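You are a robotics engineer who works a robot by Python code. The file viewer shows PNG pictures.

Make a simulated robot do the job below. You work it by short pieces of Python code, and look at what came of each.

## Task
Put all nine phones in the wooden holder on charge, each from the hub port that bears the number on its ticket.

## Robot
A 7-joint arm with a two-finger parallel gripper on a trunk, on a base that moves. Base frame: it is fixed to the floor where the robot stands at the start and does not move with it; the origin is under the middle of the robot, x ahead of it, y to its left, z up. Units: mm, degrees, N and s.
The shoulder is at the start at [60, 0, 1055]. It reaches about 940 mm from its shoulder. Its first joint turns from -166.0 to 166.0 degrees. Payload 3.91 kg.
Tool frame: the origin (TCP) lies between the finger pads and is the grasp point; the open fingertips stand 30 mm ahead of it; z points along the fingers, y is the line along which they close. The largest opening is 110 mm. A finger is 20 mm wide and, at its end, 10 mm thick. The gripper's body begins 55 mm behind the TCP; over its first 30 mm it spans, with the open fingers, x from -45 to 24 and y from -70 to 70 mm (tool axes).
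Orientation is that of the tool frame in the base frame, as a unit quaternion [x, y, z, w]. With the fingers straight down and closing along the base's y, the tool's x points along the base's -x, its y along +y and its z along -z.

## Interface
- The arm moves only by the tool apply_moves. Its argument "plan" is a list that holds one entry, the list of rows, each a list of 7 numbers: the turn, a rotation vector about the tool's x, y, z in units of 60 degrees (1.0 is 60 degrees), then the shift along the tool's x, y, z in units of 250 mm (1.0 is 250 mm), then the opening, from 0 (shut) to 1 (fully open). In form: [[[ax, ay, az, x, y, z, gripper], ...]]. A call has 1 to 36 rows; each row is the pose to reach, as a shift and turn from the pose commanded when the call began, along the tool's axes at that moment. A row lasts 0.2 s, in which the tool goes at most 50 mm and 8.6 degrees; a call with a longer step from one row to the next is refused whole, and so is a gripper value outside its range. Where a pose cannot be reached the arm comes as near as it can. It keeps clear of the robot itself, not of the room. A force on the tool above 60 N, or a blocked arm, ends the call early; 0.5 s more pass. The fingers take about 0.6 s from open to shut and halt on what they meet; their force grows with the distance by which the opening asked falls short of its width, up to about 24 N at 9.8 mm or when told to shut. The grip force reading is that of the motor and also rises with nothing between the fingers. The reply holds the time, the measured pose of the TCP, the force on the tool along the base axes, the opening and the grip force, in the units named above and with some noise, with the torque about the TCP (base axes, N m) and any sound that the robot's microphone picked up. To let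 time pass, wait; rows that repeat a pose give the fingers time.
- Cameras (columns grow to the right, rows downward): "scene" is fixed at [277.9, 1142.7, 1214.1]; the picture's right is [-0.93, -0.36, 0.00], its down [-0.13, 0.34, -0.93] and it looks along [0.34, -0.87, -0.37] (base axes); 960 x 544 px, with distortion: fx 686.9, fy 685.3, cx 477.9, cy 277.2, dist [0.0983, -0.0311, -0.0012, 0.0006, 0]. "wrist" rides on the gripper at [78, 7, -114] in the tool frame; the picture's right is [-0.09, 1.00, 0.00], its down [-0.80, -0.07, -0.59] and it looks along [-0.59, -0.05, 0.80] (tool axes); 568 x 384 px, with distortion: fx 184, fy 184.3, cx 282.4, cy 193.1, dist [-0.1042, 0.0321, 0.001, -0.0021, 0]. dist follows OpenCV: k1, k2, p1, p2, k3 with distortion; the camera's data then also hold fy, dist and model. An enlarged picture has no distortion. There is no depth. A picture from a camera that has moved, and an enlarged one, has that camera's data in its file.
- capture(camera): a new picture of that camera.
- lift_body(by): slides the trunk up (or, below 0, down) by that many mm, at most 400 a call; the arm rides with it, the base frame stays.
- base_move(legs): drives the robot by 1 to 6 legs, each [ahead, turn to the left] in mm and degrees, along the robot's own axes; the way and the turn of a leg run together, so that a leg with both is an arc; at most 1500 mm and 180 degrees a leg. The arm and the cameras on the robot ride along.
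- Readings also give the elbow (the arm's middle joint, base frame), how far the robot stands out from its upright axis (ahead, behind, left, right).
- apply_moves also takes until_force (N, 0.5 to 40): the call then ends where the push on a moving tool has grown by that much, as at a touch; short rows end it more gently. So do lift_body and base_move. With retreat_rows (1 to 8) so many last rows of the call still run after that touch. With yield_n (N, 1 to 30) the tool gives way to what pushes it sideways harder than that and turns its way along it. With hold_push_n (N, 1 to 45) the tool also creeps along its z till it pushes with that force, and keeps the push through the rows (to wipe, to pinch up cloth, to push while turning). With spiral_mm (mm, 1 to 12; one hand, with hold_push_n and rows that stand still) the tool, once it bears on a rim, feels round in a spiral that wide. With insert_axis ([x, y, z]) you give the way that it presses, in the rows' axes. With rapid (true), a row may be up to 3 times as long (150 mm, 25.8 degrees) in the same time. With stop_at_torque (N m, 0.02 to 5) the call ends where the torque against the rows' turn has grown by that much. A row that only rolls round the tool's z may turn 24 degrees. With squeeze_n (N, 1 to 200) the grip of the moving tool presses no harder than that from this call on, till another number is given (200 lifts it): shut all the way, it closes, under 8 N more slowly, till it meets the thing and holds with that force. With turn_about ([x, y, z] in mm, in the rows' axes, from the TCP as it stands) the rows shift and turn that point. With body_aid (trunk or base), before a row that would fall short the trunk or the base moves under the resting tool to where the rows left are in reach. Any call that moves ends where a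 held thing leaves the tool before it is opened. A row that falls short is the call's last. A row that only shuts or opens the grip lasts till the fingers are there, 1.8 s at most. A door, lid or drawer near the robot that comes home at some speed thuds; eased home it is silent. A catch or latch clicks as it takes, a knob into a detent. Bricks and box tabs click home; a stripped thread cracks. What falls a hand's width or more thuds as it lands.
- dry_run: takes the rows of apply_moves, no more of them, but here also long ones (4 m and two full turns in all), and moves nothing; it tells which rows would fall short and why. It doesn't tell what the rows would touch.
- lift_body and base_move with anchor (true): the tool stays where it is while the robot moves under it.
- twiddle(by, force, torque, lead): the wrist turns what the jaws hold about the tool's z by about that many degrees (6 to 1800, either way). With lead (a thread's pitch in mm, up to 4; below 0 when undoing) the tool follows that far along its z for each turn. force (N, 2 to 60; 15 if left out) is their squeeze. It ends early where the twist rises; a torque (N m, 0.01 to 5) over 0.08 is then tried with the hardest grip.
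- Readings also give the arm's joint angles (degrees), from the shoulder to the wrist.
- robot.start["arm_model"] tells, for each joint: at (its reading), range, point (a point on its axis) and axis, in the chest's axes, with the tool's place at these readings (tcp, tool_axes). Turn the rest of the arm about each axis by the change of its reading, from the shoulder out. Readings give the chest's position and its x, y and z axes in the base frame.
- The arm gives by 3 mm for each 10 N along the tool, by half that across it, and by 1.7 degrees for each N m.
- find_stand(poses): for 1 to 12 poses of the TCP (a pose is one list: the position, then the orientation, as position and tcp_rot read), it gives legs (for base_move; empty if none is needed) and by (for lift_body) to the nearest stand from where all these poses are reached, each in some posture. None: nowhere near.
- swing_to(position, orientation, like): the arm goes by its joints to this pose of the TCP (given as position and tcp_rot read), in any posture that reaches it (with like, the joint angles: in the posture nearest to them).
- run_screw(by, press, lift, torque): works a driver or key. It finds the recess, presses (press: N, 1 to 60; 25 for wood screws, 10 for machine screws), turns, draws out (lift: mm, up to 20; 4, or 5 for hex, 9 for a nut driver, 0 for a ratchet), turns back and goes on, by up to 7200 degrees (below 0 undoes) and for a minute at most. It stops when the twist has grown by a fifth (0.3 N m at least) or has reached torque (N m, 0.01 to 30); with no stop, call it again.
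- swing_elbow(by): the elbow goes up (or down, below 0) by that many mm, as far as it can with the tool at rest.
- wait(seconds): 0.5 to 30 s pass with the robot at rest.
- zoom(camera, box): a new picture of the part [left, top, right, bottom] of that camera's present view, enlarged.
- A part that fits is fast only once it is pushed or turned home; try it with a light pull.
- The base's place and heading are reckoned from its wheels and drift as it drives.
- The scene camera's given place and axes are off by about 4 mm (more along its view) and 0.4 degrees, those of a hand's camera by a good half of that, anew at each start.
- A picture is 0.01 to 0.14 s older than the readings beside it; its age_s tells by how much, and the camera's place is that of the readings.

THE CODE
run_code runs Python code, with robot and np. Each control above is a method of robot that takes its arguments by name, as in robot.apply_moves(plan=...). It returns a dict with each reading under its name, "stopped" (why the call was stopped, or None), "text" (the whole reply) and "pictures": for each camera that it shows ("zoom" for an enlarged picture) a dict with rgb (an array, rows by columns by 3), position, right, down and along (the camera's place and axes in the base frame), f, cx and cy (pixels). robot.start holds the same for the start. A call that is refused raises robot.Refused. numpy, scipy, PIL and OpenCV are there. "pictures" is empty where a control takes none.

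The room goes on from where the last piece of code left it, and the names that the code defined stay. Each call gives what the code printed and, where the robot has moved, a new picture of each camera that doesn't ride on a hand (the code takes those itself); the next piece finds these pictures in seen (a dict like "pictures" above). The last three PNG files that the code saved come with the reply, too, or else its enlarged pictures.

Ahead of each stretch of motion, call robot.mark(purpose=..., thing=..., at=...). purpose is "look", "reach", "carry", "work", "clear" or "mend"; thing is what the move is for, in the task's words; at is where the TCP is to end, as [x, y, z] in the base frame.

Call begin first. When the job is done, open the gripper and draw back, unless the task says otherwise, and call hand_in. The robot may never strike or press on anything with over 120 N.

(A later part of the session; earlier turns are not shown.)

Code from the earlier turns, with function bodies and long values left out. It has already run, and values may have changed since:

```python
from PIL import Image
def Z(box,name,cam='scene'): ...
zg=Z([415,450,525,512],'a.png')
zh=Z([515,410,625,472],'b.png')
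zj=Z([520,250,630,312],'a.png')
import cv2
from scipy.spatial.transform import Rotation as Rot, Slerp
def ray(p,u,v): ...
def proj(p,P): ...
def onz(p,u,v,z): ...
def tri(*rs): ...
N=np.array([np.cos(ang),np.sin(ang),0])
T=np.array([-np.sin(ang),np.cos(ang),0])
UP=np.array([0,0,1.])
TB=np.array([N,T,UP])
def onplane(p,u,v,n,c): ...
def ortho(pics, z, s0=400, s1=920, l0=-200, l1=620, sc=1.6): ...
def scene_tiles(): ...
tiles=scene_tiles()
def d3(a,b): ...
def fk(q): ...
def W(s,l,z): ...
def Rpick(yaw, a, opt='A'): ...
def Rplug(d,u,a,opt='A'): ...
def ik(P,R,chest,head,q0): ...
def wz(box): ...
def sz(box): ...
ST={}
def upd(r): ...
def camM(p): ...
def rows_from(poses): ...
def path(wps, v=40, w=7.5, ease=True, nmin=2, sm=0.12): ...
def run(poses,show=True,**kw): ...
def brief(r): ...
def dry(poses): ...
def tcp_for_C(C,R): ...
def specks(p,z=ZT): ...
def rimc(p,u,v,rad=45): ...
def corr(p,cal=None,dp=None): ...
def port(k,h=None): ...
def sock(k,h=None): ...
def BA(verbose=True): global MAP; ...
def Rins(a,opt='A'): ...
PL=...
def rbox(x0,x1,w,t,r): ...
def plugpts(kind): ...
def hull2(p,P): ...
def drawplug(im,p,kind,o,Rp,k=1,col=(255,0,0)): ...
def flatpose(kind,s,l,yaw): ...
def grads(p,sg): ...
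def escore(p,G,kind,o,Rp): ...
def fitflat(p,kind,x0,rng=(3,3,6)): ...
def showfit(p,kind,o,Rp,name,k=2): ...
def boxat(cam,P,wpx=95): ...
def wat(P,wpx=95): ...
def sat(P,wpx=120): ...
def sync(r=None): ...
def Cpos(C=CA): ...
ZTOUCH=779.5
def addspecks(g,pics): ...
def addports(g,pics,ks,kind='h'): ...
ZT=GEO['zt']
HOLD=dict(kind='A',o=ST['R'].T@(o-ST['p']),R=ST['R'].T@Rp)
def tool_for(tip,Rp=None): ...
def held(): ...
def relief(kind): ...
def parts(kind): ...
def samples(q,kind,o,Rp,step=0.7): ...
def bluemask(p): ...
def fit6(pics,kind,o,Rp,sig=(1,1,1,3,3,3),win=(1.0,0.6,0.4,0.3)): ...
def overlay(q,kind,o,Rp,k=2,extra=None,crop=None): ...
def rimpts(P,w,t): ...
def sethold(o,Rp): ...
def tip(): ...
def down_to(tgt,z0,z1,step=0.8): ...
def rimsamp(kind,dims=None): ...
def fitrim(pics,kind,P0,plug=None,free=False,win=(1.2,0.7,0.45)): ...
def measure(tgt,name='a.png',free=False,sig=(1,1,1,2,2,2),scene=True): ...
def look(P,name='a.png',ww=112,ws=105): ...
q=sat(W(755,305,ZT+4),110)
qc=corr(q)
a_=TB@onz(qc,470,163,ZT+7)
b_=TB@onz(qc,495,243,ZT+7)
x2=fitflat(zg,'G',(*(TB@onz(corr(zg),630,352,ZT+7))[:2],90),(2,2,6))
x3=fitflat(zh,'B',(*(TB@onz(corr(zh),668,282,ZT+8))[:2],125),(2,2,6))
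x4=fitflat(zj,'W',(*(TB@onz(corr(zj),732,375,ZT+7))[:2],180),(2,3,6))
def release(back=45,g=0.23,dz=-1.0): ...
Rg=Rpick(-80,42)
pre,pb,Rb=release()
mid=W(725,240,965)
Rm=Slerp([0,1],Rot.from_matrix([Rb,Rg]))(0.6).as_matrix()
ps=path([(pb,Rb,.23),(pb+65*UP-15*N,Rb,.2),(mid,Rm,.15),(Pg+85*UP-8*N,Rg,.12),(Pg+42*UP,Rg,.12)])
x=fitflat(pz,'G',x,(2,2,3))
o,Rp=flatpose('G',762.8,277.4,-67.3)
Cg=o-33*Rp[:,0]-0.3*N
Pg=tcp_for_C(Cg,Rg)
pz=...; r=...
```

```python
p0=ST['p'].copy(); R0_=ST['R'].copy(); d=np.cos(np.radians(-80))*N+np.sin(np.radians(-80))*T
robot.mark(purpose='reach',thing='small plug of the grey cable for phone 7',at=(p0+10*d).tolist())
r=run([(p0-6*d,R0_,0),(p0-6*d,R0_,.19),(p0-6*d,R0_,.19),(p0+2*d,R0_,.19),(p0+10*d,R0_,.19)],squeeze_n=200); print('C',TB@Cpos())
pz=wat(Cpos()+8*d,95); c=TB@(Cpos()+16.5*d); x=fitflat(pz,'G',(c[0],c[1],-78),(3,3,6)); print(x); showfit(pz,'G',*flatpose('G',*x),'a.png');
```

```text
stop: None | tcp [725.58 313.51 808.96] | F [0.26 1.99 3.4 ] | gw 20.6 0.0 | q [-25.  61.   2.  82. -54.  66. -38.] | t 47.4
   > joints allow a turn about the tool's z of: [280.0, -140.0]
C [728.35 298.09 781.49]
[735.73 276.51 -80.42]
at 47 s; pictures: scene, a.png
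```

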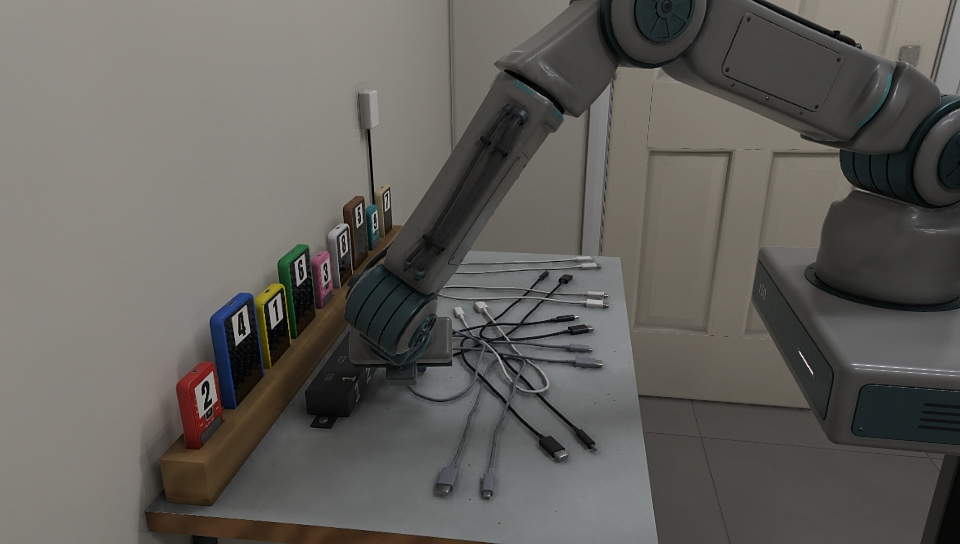

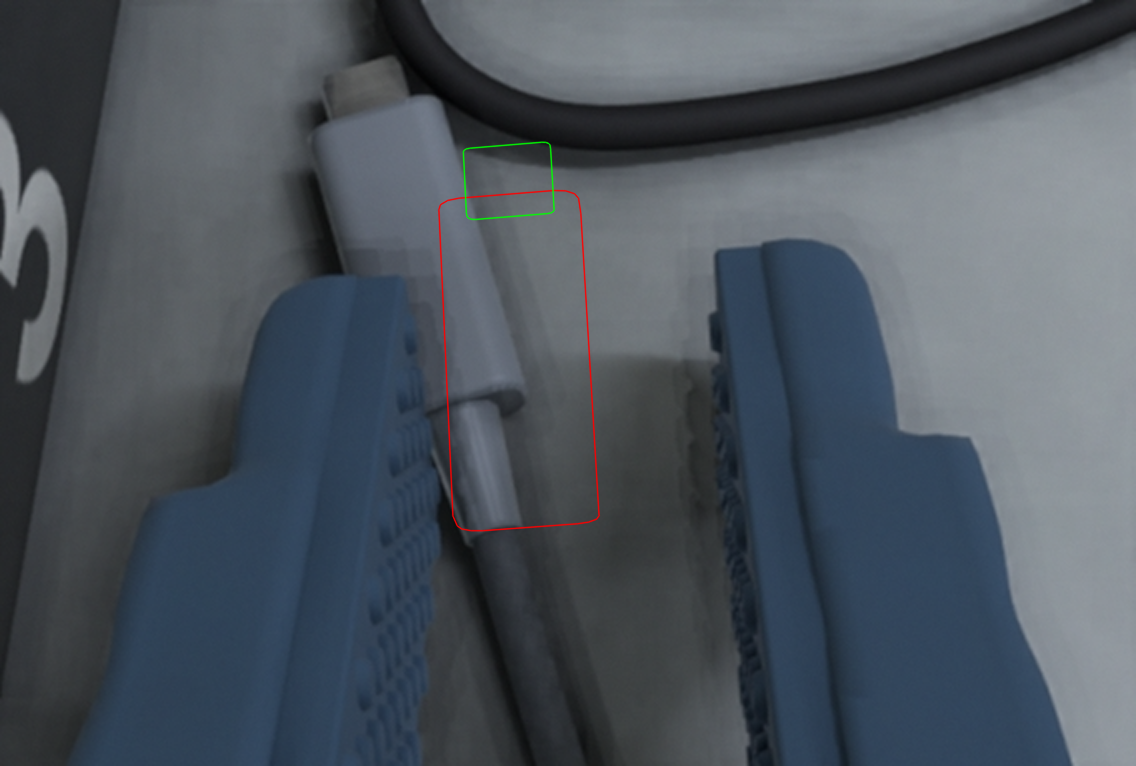

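```python
qc=corr(pz); a_=TB@onz(qc,378/2,112/2,ZT+6.4); b_=TB@onz(qc,452/2,400/2,ZT+6.4); print(a_,b_)
yaw=np.degrees(np.arctan2(a_[1]-b_[1],a_[0]-b_[0])); print(yaw)
o,Rp=flatpose('G',a_[0],a_[1],yaw); Rg=Rpick(yaw,42)
Cg=o-34*Rp[:,0]; Cg[2]=ZTOUCH+9; print(TB@Cg,TB@Cpos())
robot.mark(purpose='mend',thing='small plug of the grey cable for phone 7',at=tcp_for_C(Cg,Rg).tolist())
p0=ST['p'].copy()
r=run(path([(p0-4*d+5*UP,ST['R'],.19),(tcp_for_C(Cg,Rg),Rg,.2)],v=6,w=3)); print('C',TB@Cpos())
pz=wat(o-12*Rp[:,0],95); x=fitflat(pz,'G',(a_[0],a_[1],yaw),(3,3,6)); print(x); showfit(pz,'G',*flatpose('G',*x),'a.png');
```

```text
[746.54 270.53 786.42] [737.82 293.57 786.42]
-69.24888990661806
[734.5  302.33 788.5 ] [728.35 298.09 781.49]
stop: None | tcp [729.52 317.78 815.79] | F [-0.17 -0.27 -0.4 ] | gw 21.7 0.1 | q [-25.  58.   3.  88. -62.  60. -39.] | t 49.4
   > joints allow a turn about the tool's z of: [290.0, -140.0]
C [734.88 303.25 788.22]
[742.16 269.77 -61.39]
at 49 s; pictures: scene, a.png
```

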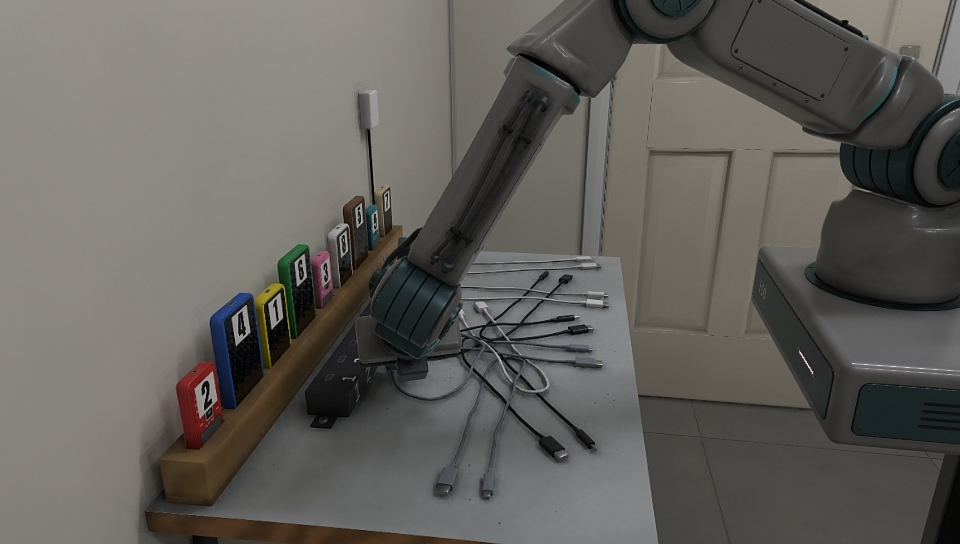

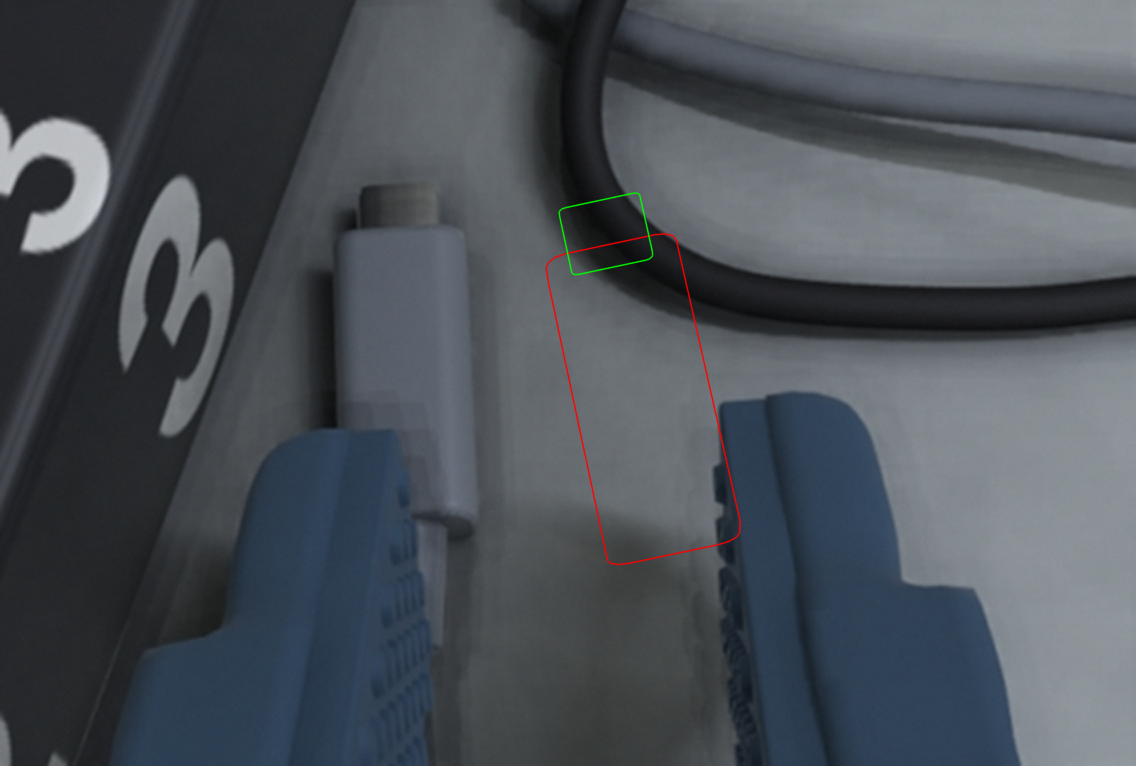

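```python
qc=corr(pz); a_=TB@onz(qc,399/2,227/2,ZT+6.4); b_=TB@onz(qc,407/2,515/2,ZT+6.4); yaw=np.degrees(np.arctan2(a_[1]-b_[1],a_[0]-b_[0])); print(a_,b_,yaw)
o,Rp=flatpose('G',a_[0],a_[1],yaw); o,Rp,x6,n=fit6([qc],'G',o,Rp,(1,1,.05,.3,.3,3)); print(TB@o,x6,np.degrees(np.arctan2(Rp[:,0]@T,Rp[:,0]@N)))
print('hub foot',TB@onz(qc,354/2,2/2,ZT),TB@onz(qc,205/2,395/2,ZT))
Image.fromarray(overlay(qc,'G',o,Rp,2)).save('a.png')
def tool_pt(q,u,v,z=None,x=None):
    o_,d_=ray(q,u,v); o_=ST['R'].T@(o_-ST['p']); d_=ST['R'].T@d_
    return o_+d_*((z-o_[2])/d_[2] if z is not None else (x-o_[0])/d_[0])
for u,v in ((722,405),(880,450),(900,580),(975,592),(397,433),(248,490),(228,625),(145,655)): print(tool_pt(qc,u/2,v/2,x=10))
```

```text
[759.33 273.09 786.42] [750.88 296.68 786.42] -70.28474936485634
[759.73 273.22 783.2 ] [ 0.02  0.42  0.    0.03 -0.01  0.77] -69.51370393416353
hub foot [771.75 250.96 780.02] [772.37 289.34 780.02]
[10.   12.5  27.15]
[10.   22.65 18.18]
[10.   21.8   0.61]
[10.   26.02 -1.49]
[ 10.   -10.82  26.9 ]
[ 10.   -20.77  19.77]
[ 10.   -19.82   1.43]
[ 10.   -24.6   -1.45]
at 49 s; pictures: a.png
```

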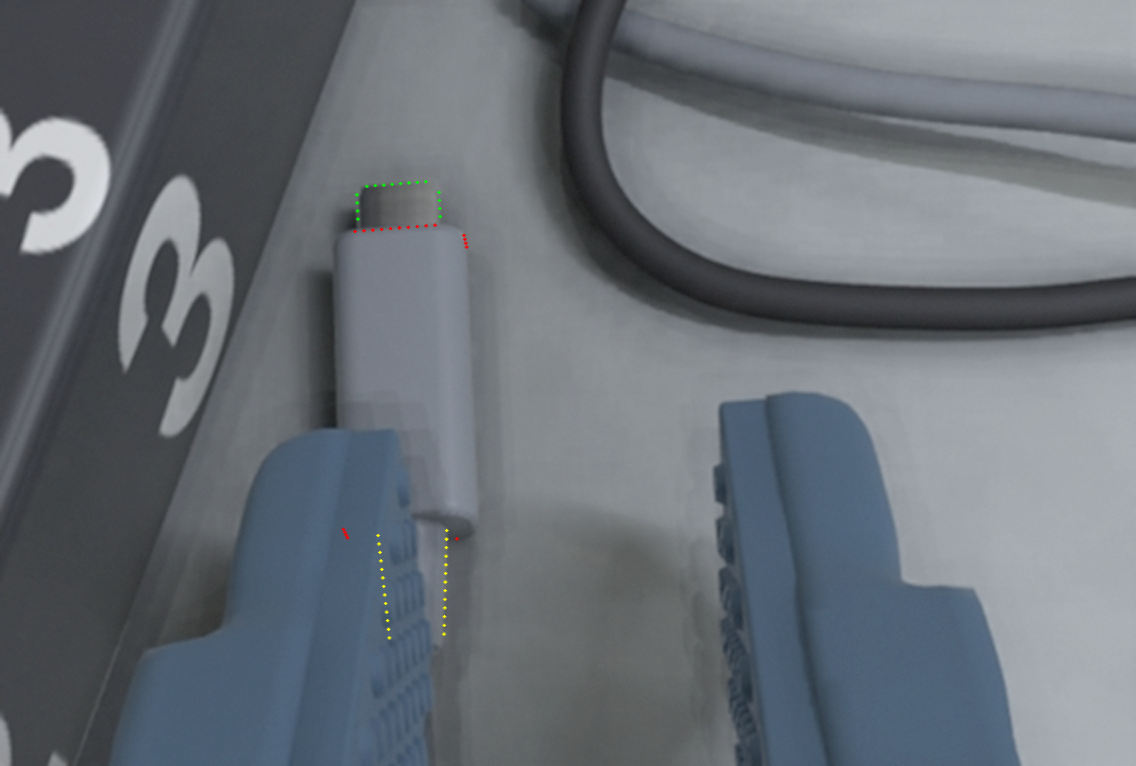

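```python
CA=np.array([-10,0.85,30.])
def Cpos(C=None): return ST['p']+ST['R']@(CA if C is None else C)
def tcp_for_C(C,R): return np.array(C)-R@CA
Rg=Rpick(-78,42); Cg=o-23*Rp[:,0]; Cg[2]=ZTOUCH; Pg=tcp_for_C(Cg,Rg); g=14.6/110
r=run(path([(ST['p']+3*UP+4*N,ST['R'],.18),(Pg+11.5*UP,Rg,g),(Pg+9*UP,Rg,g)],v=5,w=3),until_force=3); print('C',TB@Cpos(),TB@Cg)
pz=wat(o-12*Rp[:,0],95); qc=corr(pz); o,Rp,x6,n=fit6([qc],'G',o,Rp,(1,1,.05,.3,.3,3)); print(x6,'plug in tool',ST['R'].T@(o-23*Rp[:,0]-ST['p']))
Image.fromarray(overlay(qc,'G',o,Rp,2)).save('a.png')
```

```text
stop: stopped in row 7: the force on the tool changed by as much as was asked; the commanded pose now lies on the row's line, as far along as the tool got | tcp [748.38 311.02 817.21] | F [ 0.27 -0.17 -0.1 ] | gw 14.4 0.0 | q [-23.  61.   4.  80. -56.  66. -41.] | t 51.6
   > joints allow a turn about the tool's z of: [280.0, -130.0]
   > stopped in row 7: the force on the tool changed by as much as was asked; the commanded pose now lies on the row's line, as far along as the tool got
C [750.96 295.73 789.64] [751.68 294.76 779.5 ]
[-0.1   0.39  0.    0.   -0.   -0.03] plug in tool [-14.14  -0.04  35.03]
at 52 s; pictures: scene, a.png
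```

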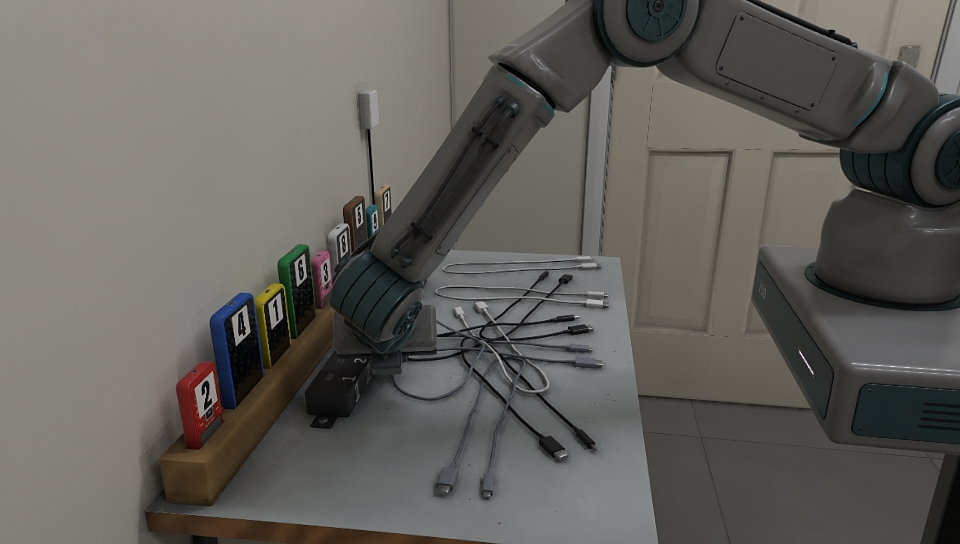

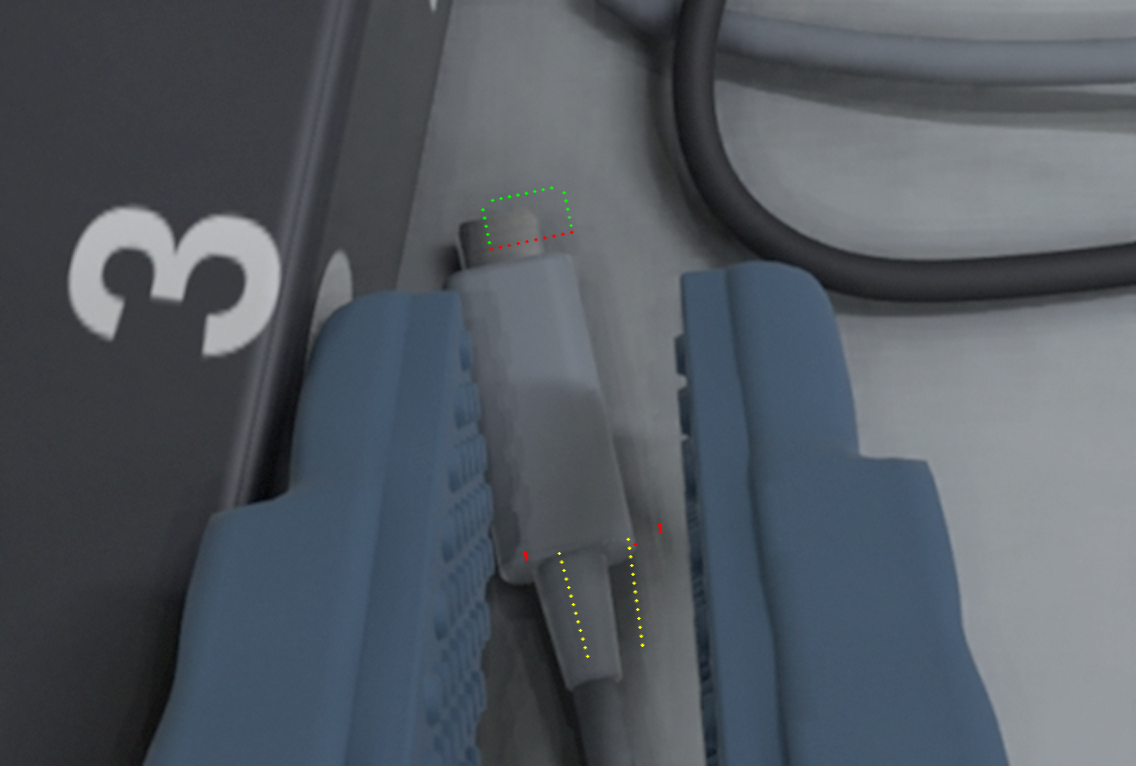

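```python
qc=corr(pz); a_=TB@onz(qc,510/2,263/2,ZT+6.4); b_=TB@onz(qc,566/2,552/2,ZT+6.4); yaw=np.degrees(np.arctan2(a_[1]-b_[1],a_[0]-b_[0])); print(a_,b_,yaw)
o,Rp=flatpose('G',a_[0],a_[1],yaw); Cg=o-33.5*Rp[:,0]-0.5*N; Cg[2]=ZTOUCH+0.3; Pg=tcp_for_C(Cg,Rg); print(TB@Cg)
robot.mark(purpose='mend',thing='small plug of the grey cable, away from the hub',at=(Pg-62*N+40*T).tolist())
r=run(path([(Pg+9*UP,Rg,.12),(Pg+4*UP,Rg,.12)],v=5,ease=False)+[(Pg+z*UP,Rg,.12) for z in (2,0.8,0)],until_force=3); print('C',TB@Cpos())
if Cpos()[2]<ZTOUCH+1.8:
    p0=ST['p'].copy(); R0_=ST['R'].copy()
    r=run([(p0,R0_,0)]*3+path([(p0-20*N+20*T+5*UP,R0_,0),(p0-56*N+38*T+5*UP,R0_,0),(p0-62*N+40*T+0.5*UP,R0_,0)],v=20)[1:],squeeze_n=10) if not ST.update(g=0) else None
    pz=wat(Cpos()+12*Rp[:,0],130); Image.fromarray(pz['rgb']).resize((1136,766),Image.LANCZOS).save('a.png')
```

```text
[761.38 275.68 786.42] [752.88 298.92 786.42] -69.91197413967167
[749.37 307.14 779.8 ]
stop: stopped in row 2: the force on the tool changed by as much as was asked; the commanded pose now lies on the row's line, as far along as the tool got | tcp [747.87 310.4  816.73] | F [-0.52  0.84  0.3 ] | gw 14.3 0.0 | q [-23.  62.   3.  79. -56.  67. -41.] | t 52.5
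   > joints allow a turn about the tool's z of: [280.0, -130.0]
   > stopped in row 2: the force on the tool changed by as much as was asked; the commanded pose now lies on the row's line, as far along as the tool got
C [750.32 294.93 789.24]
at 53 s; pictures: scene
```

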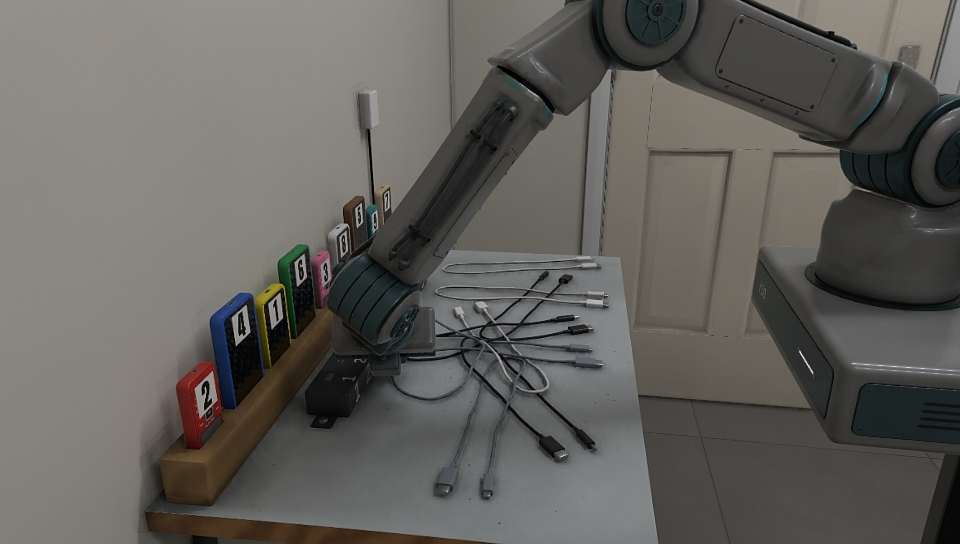

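```python
Rg=Rpick(-80,42); Cg=W(748.6,307.6,ZTOUCH+0.3); Pg=tcp_for_C(Cg,Rg); g=12.5/110
r=run([(ST['p']-2*N+3*T+1.5*UP,ST['R'],g),(Pg+10*UP,Rg,g)],show=False)
r=run([(Pg+z*UP,Rg,g) for z in (7,4,2,0.8,0)],until_force=3); print('C',TB@Cpos())
if Cpos()[2]<ZTOUCH+1.8:
    p0=ST['p'].copy(); R0_=ST['R'].copy(); ST['g']=0
    r=run([(p0,R0_,0)]*3+path([(p0-20*N+20*T+5*UP,R0_,0),(p0-56*N+38*T+5*UP,R0_,0),(p0-62*N+40*T+0.5*UP,R0_,0)],v=20),squeeze_n=10)
pz=wat(Cpos()+12*Rp[:,0],130); Image.fromarray(pz['rgb']).resize((1136,766),Image.LANCZOS).save('a.png')
```

```text
stop: None | tcp [746.55 323.06 808.38] | F [ 0.17  0.27 -0.1 ] | gw 12.8 0.1 | q [-24.  64.   4.  76. -54.  69. -40.] | t 54.6
   > joints allow a turn about the tool's z of: [280.0, -140.0]
C [748.49 307.46 780.94]
stop: None | tcp [684.3  363.09 810.47] | F [-0.1   0.02 -0.2 ] | gw 0.9 23.4 | q [-29.  60.   5.  85. -52.  69. -33.] | t 57.2
   > joints allow a turn about the tool's z of: [280.0, -150.0]
at 57 s; pictures: scene, a.png
```

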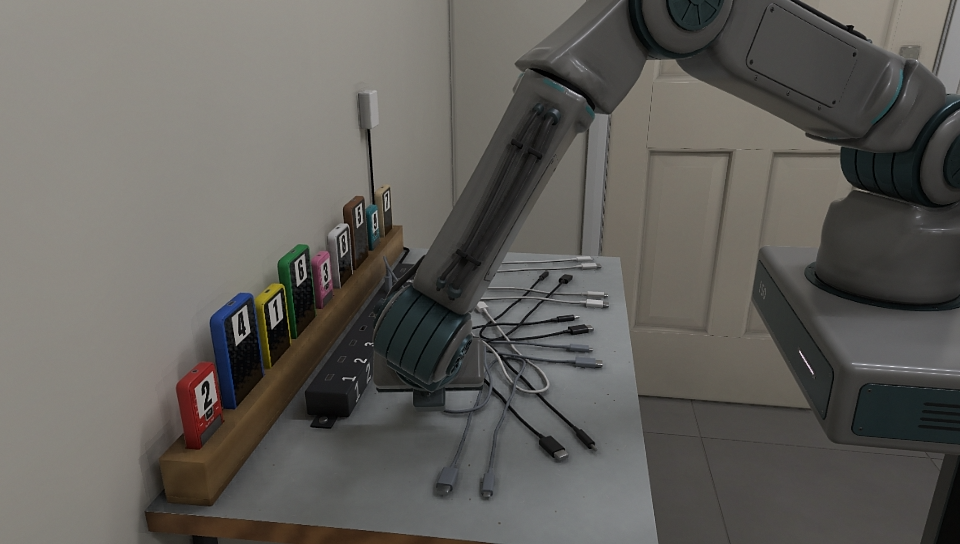

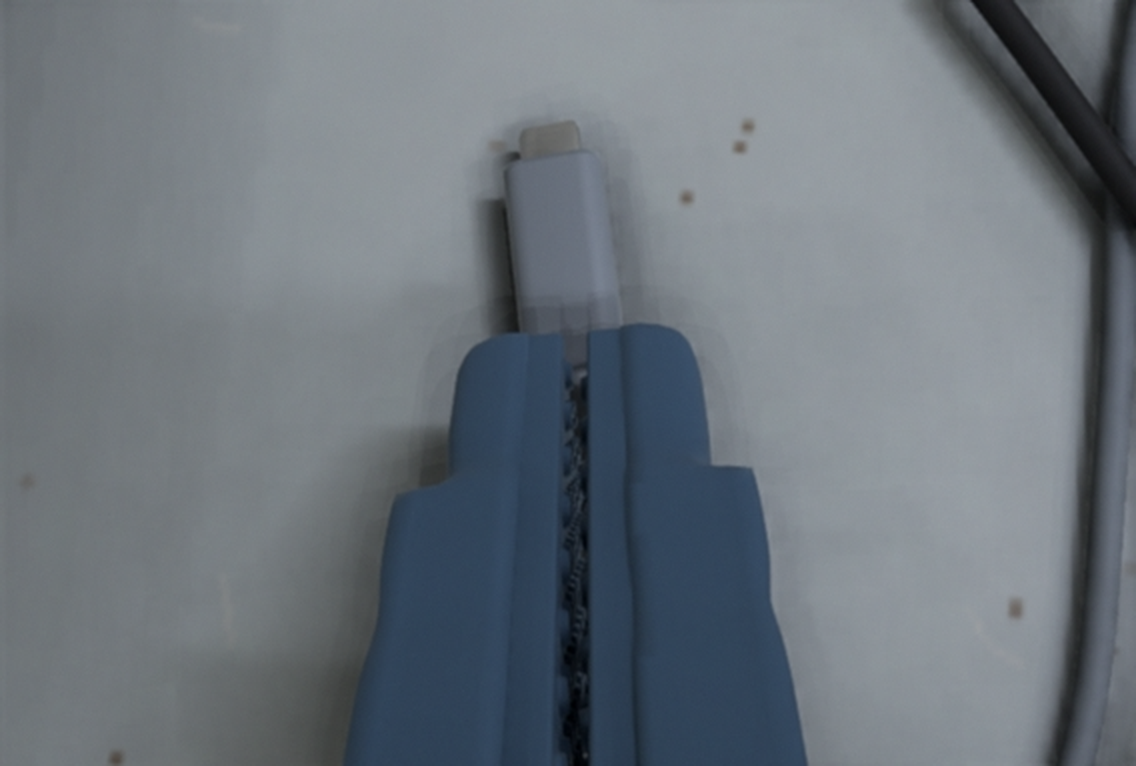

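```python
p0=ST['p'].copy(); R0_=ST['R'].copy()
robot.mark(purpose='reach',thing='small plug of the grey cable for phone 7',at=(p0+16*d).tolist())
r=run([(p0,R0_,.26)]*2+[(p0+7*UP,R0_,.26),(p0+14*UP+5*d,R0_,.26),(p0+15*UP+10*d,R0_,.26)],squeeze_n=200); print('C',TB@Cpos())
pz=wat(W(700,325,ZT),150); Image.fromarray(pz['rgb']).resize((1136,766),Image.LANCZOS).save('a.png')
```

```text
stop: None | tcp [686.   352.41 824.65] | F [-0.85 -0.11 -0.3 ] | gw 28.9 0.1 | q [-29.  58.   5.  87. -52.  69. -33.] | t 58.9
   > joints allow a turn about the tool's z of: [280.0, -140.0]
C [687.93 336.85 797.17]
at 59 s; pictures: scene, a.png
```

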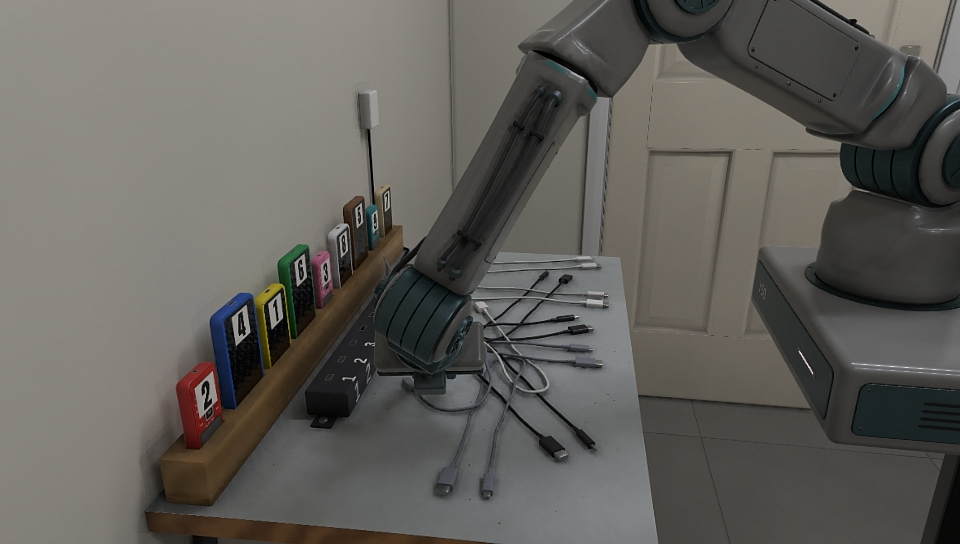

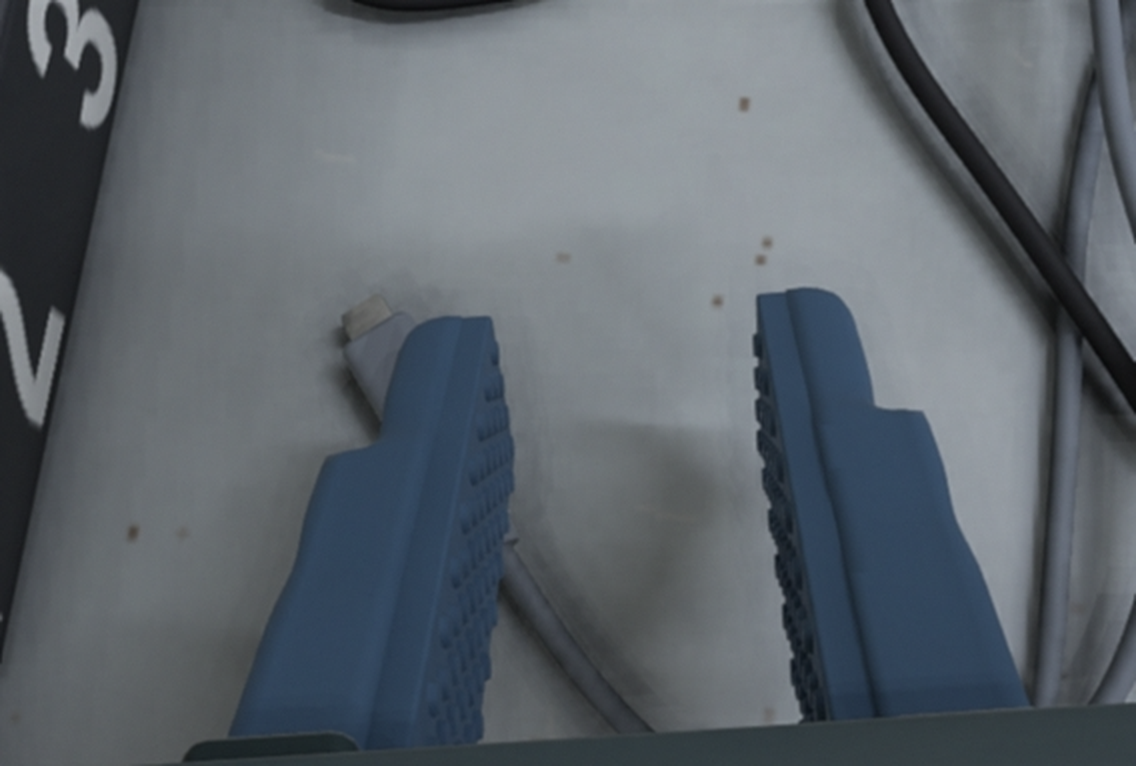

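```python
SIDES=[True]
import inspect
def samples(q,kind,o,Rp,step=0.7):
    ps_=parts(kind); out=[]; hulls=[hull2(q,P@Rp.T+o) for P in ps_]
    vd=Rp.T@(o-q['position'])
    for ip,P in enumerate(ps_):
        uv=proj(q,P@Rp.T+o).astype(np.float32); idx=cv2.convexHull(uv,returnPoints=False)[:,0]
        for i,j in zip(idx,np.roll(idx,-1)):
            l3=np.linalg.norm(P[i]-P[j]); n=int(l3/step); e=uv[j]-uv[i]
            if n<2 or np.linalg.norm(e)<4: continue
            nr=np.array([e[1],-e[0]])/np.linalg.norm(e); along=abs(P[i][0]-P[j][0])>1
            if ip==2 and not along: continue
            if ip==1 and not along and P[i][0]<1: continue
            for t in (np.arange(n)+.5)/n:
                X=P[i]*(1-t)+P[j]*t; u=proj(q,X@Rp.T+o); uu=(float(u[0]),float(u[1]))
                if ip==0 and along and q['cam']=='wrist' and not SIDES[0] and X[0]<-5: continue
                if ip==1 and vd[0]>0 and cv2.pointPolygonTest(hulls[0],uu,True)>-3: continue
                if ip==0 and cv2.pointPolygonTest(hulls[2],uu,True)>-3: continue
                out.append((X,nr,ip))
    return out
def yawof(Rp): return float(np.degrees(np.arctan2(Rp[:,0]@T,Rp[:,0]@N)))
def est(p,kind,fr,bk,k=2,h=None):
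    q=corr(p); h=PL[kind]['Th'] if h is None else h
    a=TB@onz(q,(fr[0]+.5)/k-.5,(fr[1]+.5)/k-.5,ZT+h); b=TB@onz(q,(bk[0]+.5)/k-.5,(bk[1]+.5)/k-.5,ZT+h)
    return flatpose(kind,a[0],a[1],np.degrees(np.arctan2(a[1]-b[1],a[0]-b[0])))
def refine(kind,o,Rp,name='a.png',ww=100,win=(1.6,1.0,0.6,0.4),sig=(2,2,.05,.3,.3,4)):
    SIDES[0]=True; pz=wat(o-12*Rp[:,0],ww); q=corr(pz); o,Rp,x6,n=fit6([q],kind,o,Rp,sig,win); ST['pz']=pz
    print('plug',TB@o,round(yawof(Rp),1),'corr',x6,n); Image.fromarray(overlay(q,kind,o,Rp,2)).save(name); return o,Rp
def grasp_pose(o,Rp,a=42,xb=16.5,dyaw=0):
    R=Rpick(yawof(Rp)+dyaw,a); C=o-xb*Rp[:,0]; C[2]=ZTOUCH; return tcp_for_C(C,R),R
o,Rp=est(pz,'G',(375,330),(505,550)); print(TB@o,yawof(Rp))
Pg,Rg=grasp_pose(o,Rp)
r=run(path([(Pg+16*UP,Rg,.21)],v=15,w=7)); o,Rp=refine('G',o,Rp)
```

```text
[726.83 320.84 783.2 ] -52.67925354496298
stop: None | tcp [708.51 347.66 823.48] | F [-0.21 -0.46  0.1 ] | gw 22.9 0.0 | q [-30.  53.   1. 100. -73.  51. -36.] | t 61.5
   > joints allow a turn about the tool's z of: [310.0, -140.0]
plug [728.   320.12 783.2 ] -47.7 corr [1.29 0.49 0.   0.   0.   5.01] [47]
at 62 s; pictures: scene, a.png
```

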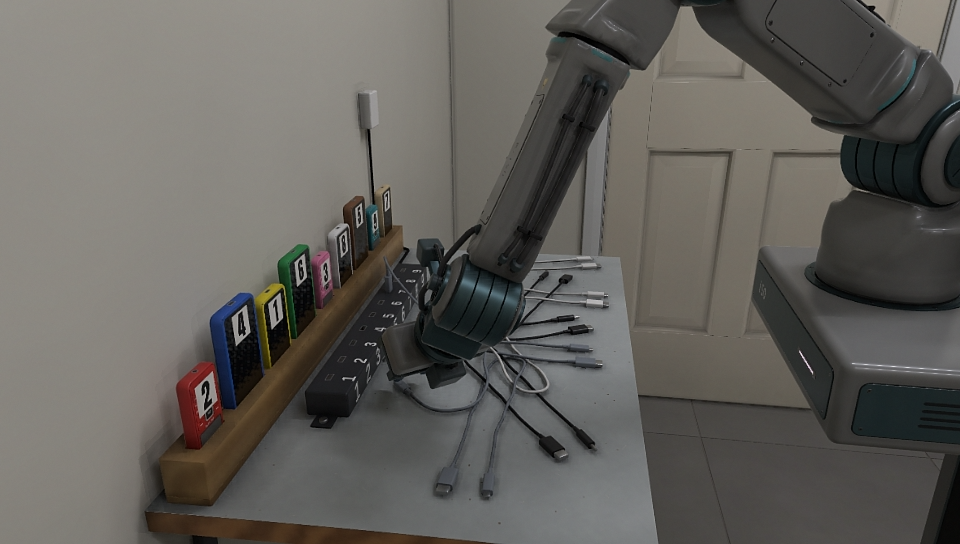

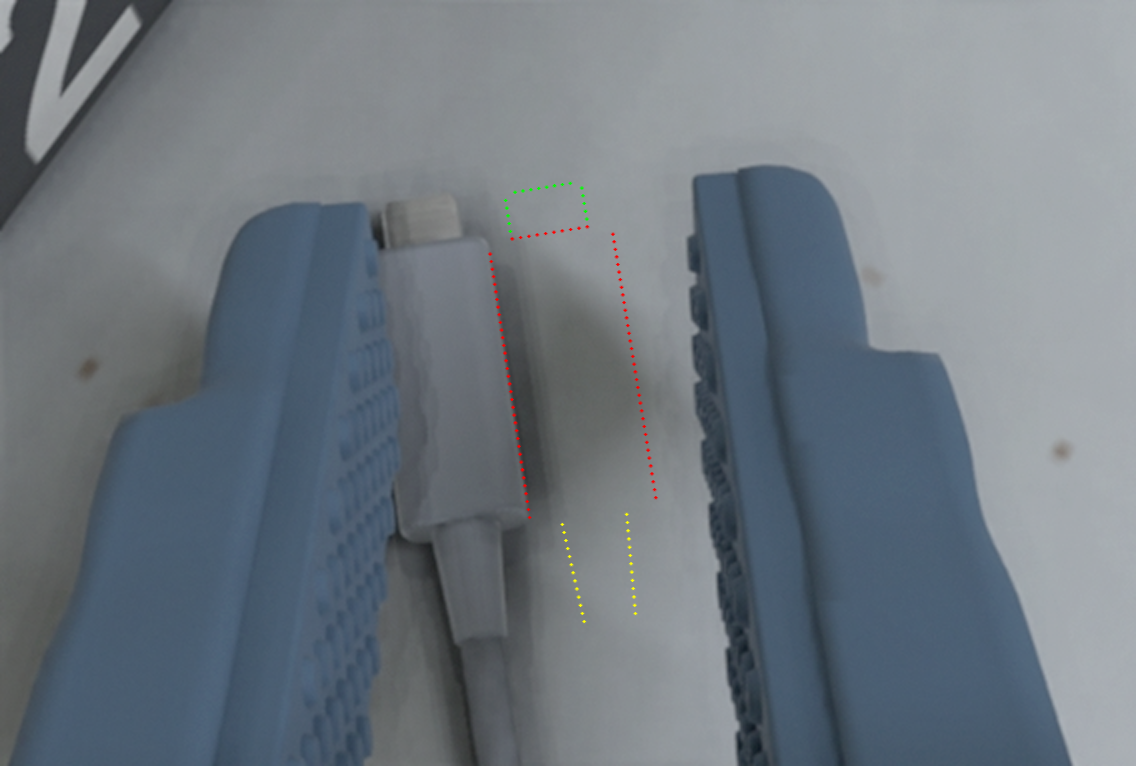

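```python
o,Rp=est(pz:=ST['pz'],'G',(427,245),(464,518)); print(TB@o,yawof(Rp))
o,Rp=refine('G',o,Rp,'a.png',win=(3,1.6,1,0.5),sig=(4,4,.05,.3,.3,4))
def descend_close(Pg,Rg,g,close=True):
    h=max(6,min(12,(ST['p']-Pg)[2]))
    ps=path([(Pg+h*UP,Rg,g),(Pg+4*UP,Rg,g)],v=6,w=4,ease=False)+[(Pg+z*UP,Rg,g) for z in (2.2,1,0.2,-0.6,-1.3)]
    r=run(ps,until_force=2.0); print('C',TB@Cpos())
    if close and Cpos()[2]<ZTOUCH+1.8:
        r=run([(ST['p'],ST['R'],0)]*2); return True
    return False
Pg,Rg=grasp_pose(o,Rp); Pg=Pg+1.0*Rp[:,1]
ok=descend_close(Pg,Rg,.24)
def gripfit(kind,Rp,xb=16.5,name='b.png'):
    C=Cpos(); d=ST['R'][:,2].copy(); d[2]=0; d/=np.linalg.norm(d); c=TB@(C+xb*d)
    o,Rp=flatpose(kind,c[0],c[1],np.degrees(np.arctan2(d@T,d@N)))
    SIDES[0]=False; q=corr(wat(o-12*Rp[:,0],100)); o,Rp,x6,n=fit6([q],kind,o,Rp,(3,1,.1,1,.5,4),(2,1.2,0.7,0.4)); print('grip corr',x6,n)
    Image.fromarray(overlay(q,kind,o,Rp,2)).save(name); HOLD['kind']=kind; sethold(o,Rp); print(HOLD['o'])
gripfit('G',Rp)
```

```text
[736.41 326.9  783.2 ] -48.07848691959296
plug [736.68 327.16 783.2 ] -47.5 corr [-0.01  0.37  0.01 -0.04 -0.02  0.54] [90]
stop: stopped in row 9: the force on the tool changed by as much as was asked; the commanded pose now lies on the row's line, as far along as the tool got | tcp [715.77 351.98 808.37] | F [ 0.1  -0.02  1.1 ] | gw 26.2 0.1 | q [-31.  54.  -0. 100. -79.  48. -34.] | t 63.8
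   > joints allow a turn about the tool's z of: [310.0, -140.0]
   > stopped in row 9: the force on the tool changed by as much as was asked; the commanded pose now lies on the row's line, as far along as the tool got
C [725.68 339.89 780.87]
stop: None | tcp [715.52 352.05 808.38] | F [-0.34  0.29  0.7 ] | gw 9.9 23.9 | q [-31.  54.  -0. 100. -79.  48. -34.] | t 64.5
   > mean force: [-0.09, 0.07, 0.65]
   > joints allow a turn about the tool's z of: [310.0, -140.0]
grip corr [ 0.14  0.6   0.03  0.62 -0.04  1.07] [61]
[ 2.87  0.24 40.8 ]
at 65 s; pictures: scene, a.png, b.png
```

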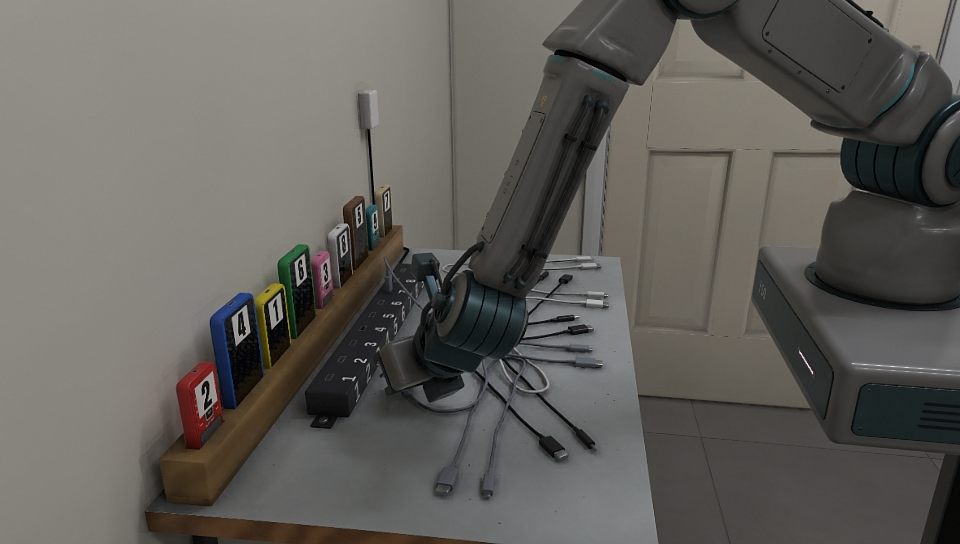

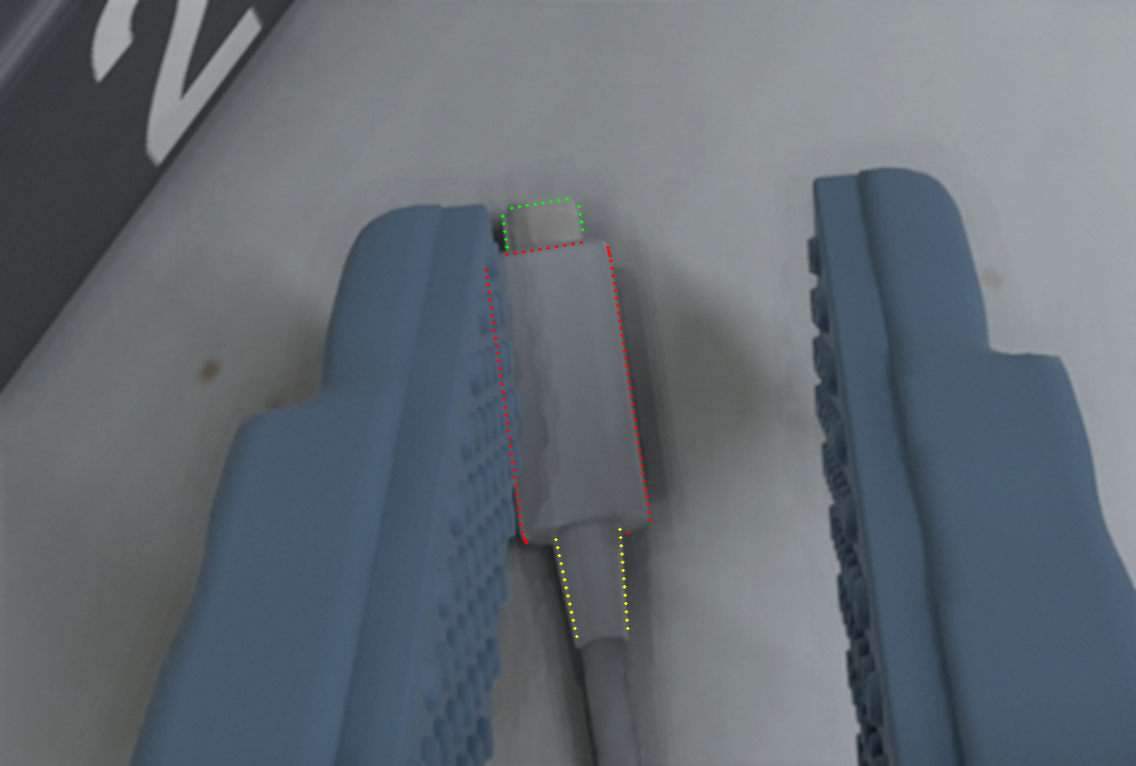

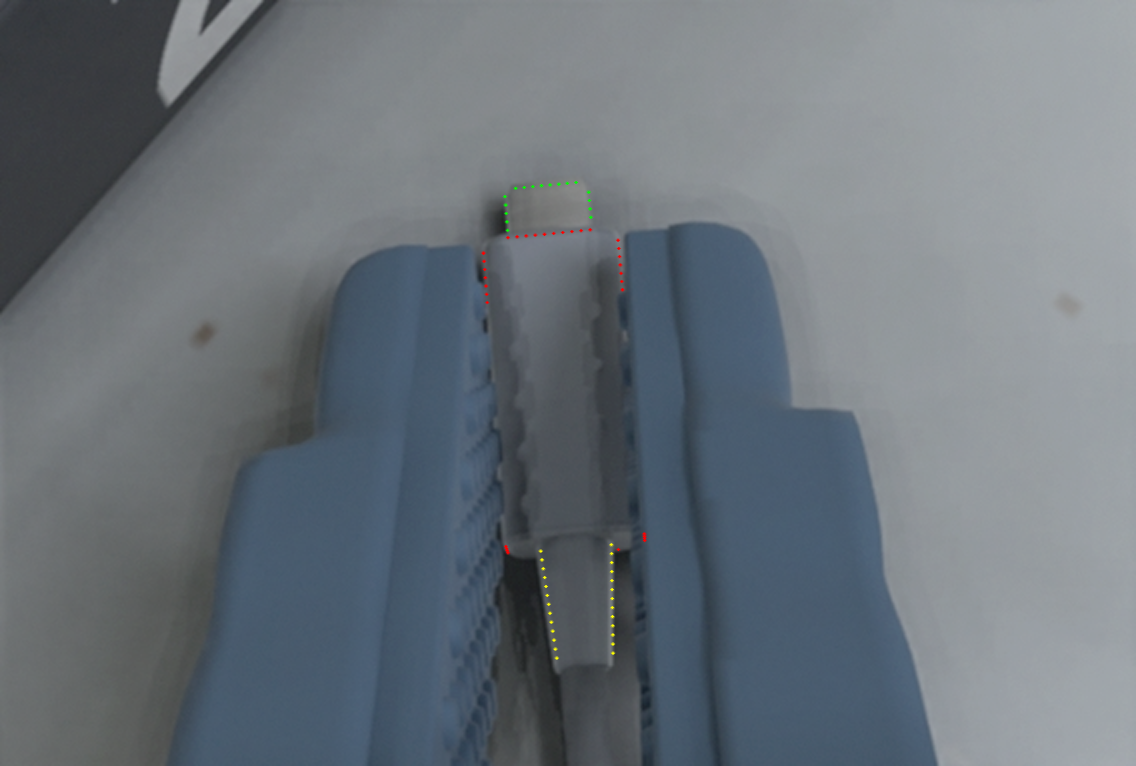

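```python
S7=sock(7); print(TB@S7)
Pi,Ri=tool_for(S7+22*UP); p0,R0_=ST['p'].copy(),ST['R'].copy()
sl=Slerp([0,1],Rot.from_matrix([R0_,Ri]))
ps=path([(p0+50*UP-5*N,R0_,0),(W(715,170,990),sl(.6).as_matrix(),0),(Pi+35*UP-45*N+30*T,Ri,0),(Pi+18*UP,Ri,0),(Pi,Ri,0)],v=32,w=7); print(len(ps)); dry(ps)
robot.mark(purpose='carry',thing='small plug of the grey cable to phone 7',at=(Pi-27*UP).tolist())
r=run(ps); print('err',TB@(ST['p']-Pi))
o,Rp=held(); hw=wat(o-8*UP,112); hs=sat(o-8*UP,90)
Image.fromarray(overlay(corr(hw),'G',o,Rp,2,S7[None])).save('a.png'); Image.fromarray(overlay(corr(hs),'G',o,Rp,1,S7[None])).save('b.png')
```

```text
[ 870.72 -118.07  909.41]
27
every row is in reach
stop: None | tcp [ 846.54 -118.53  967.65] | F [-0.07  0.12 -0.6 ] | gw 10.0 24.2 | q [ 49.  54.  34.  72.  -4.  23. -34.] | t 70.4
   > joints allow a turn about the tool's z of: [250.0, -170.0]
err [ 1.    0.53 -1.19]
at 70 s; pictures: scene, a.png, b.png
```

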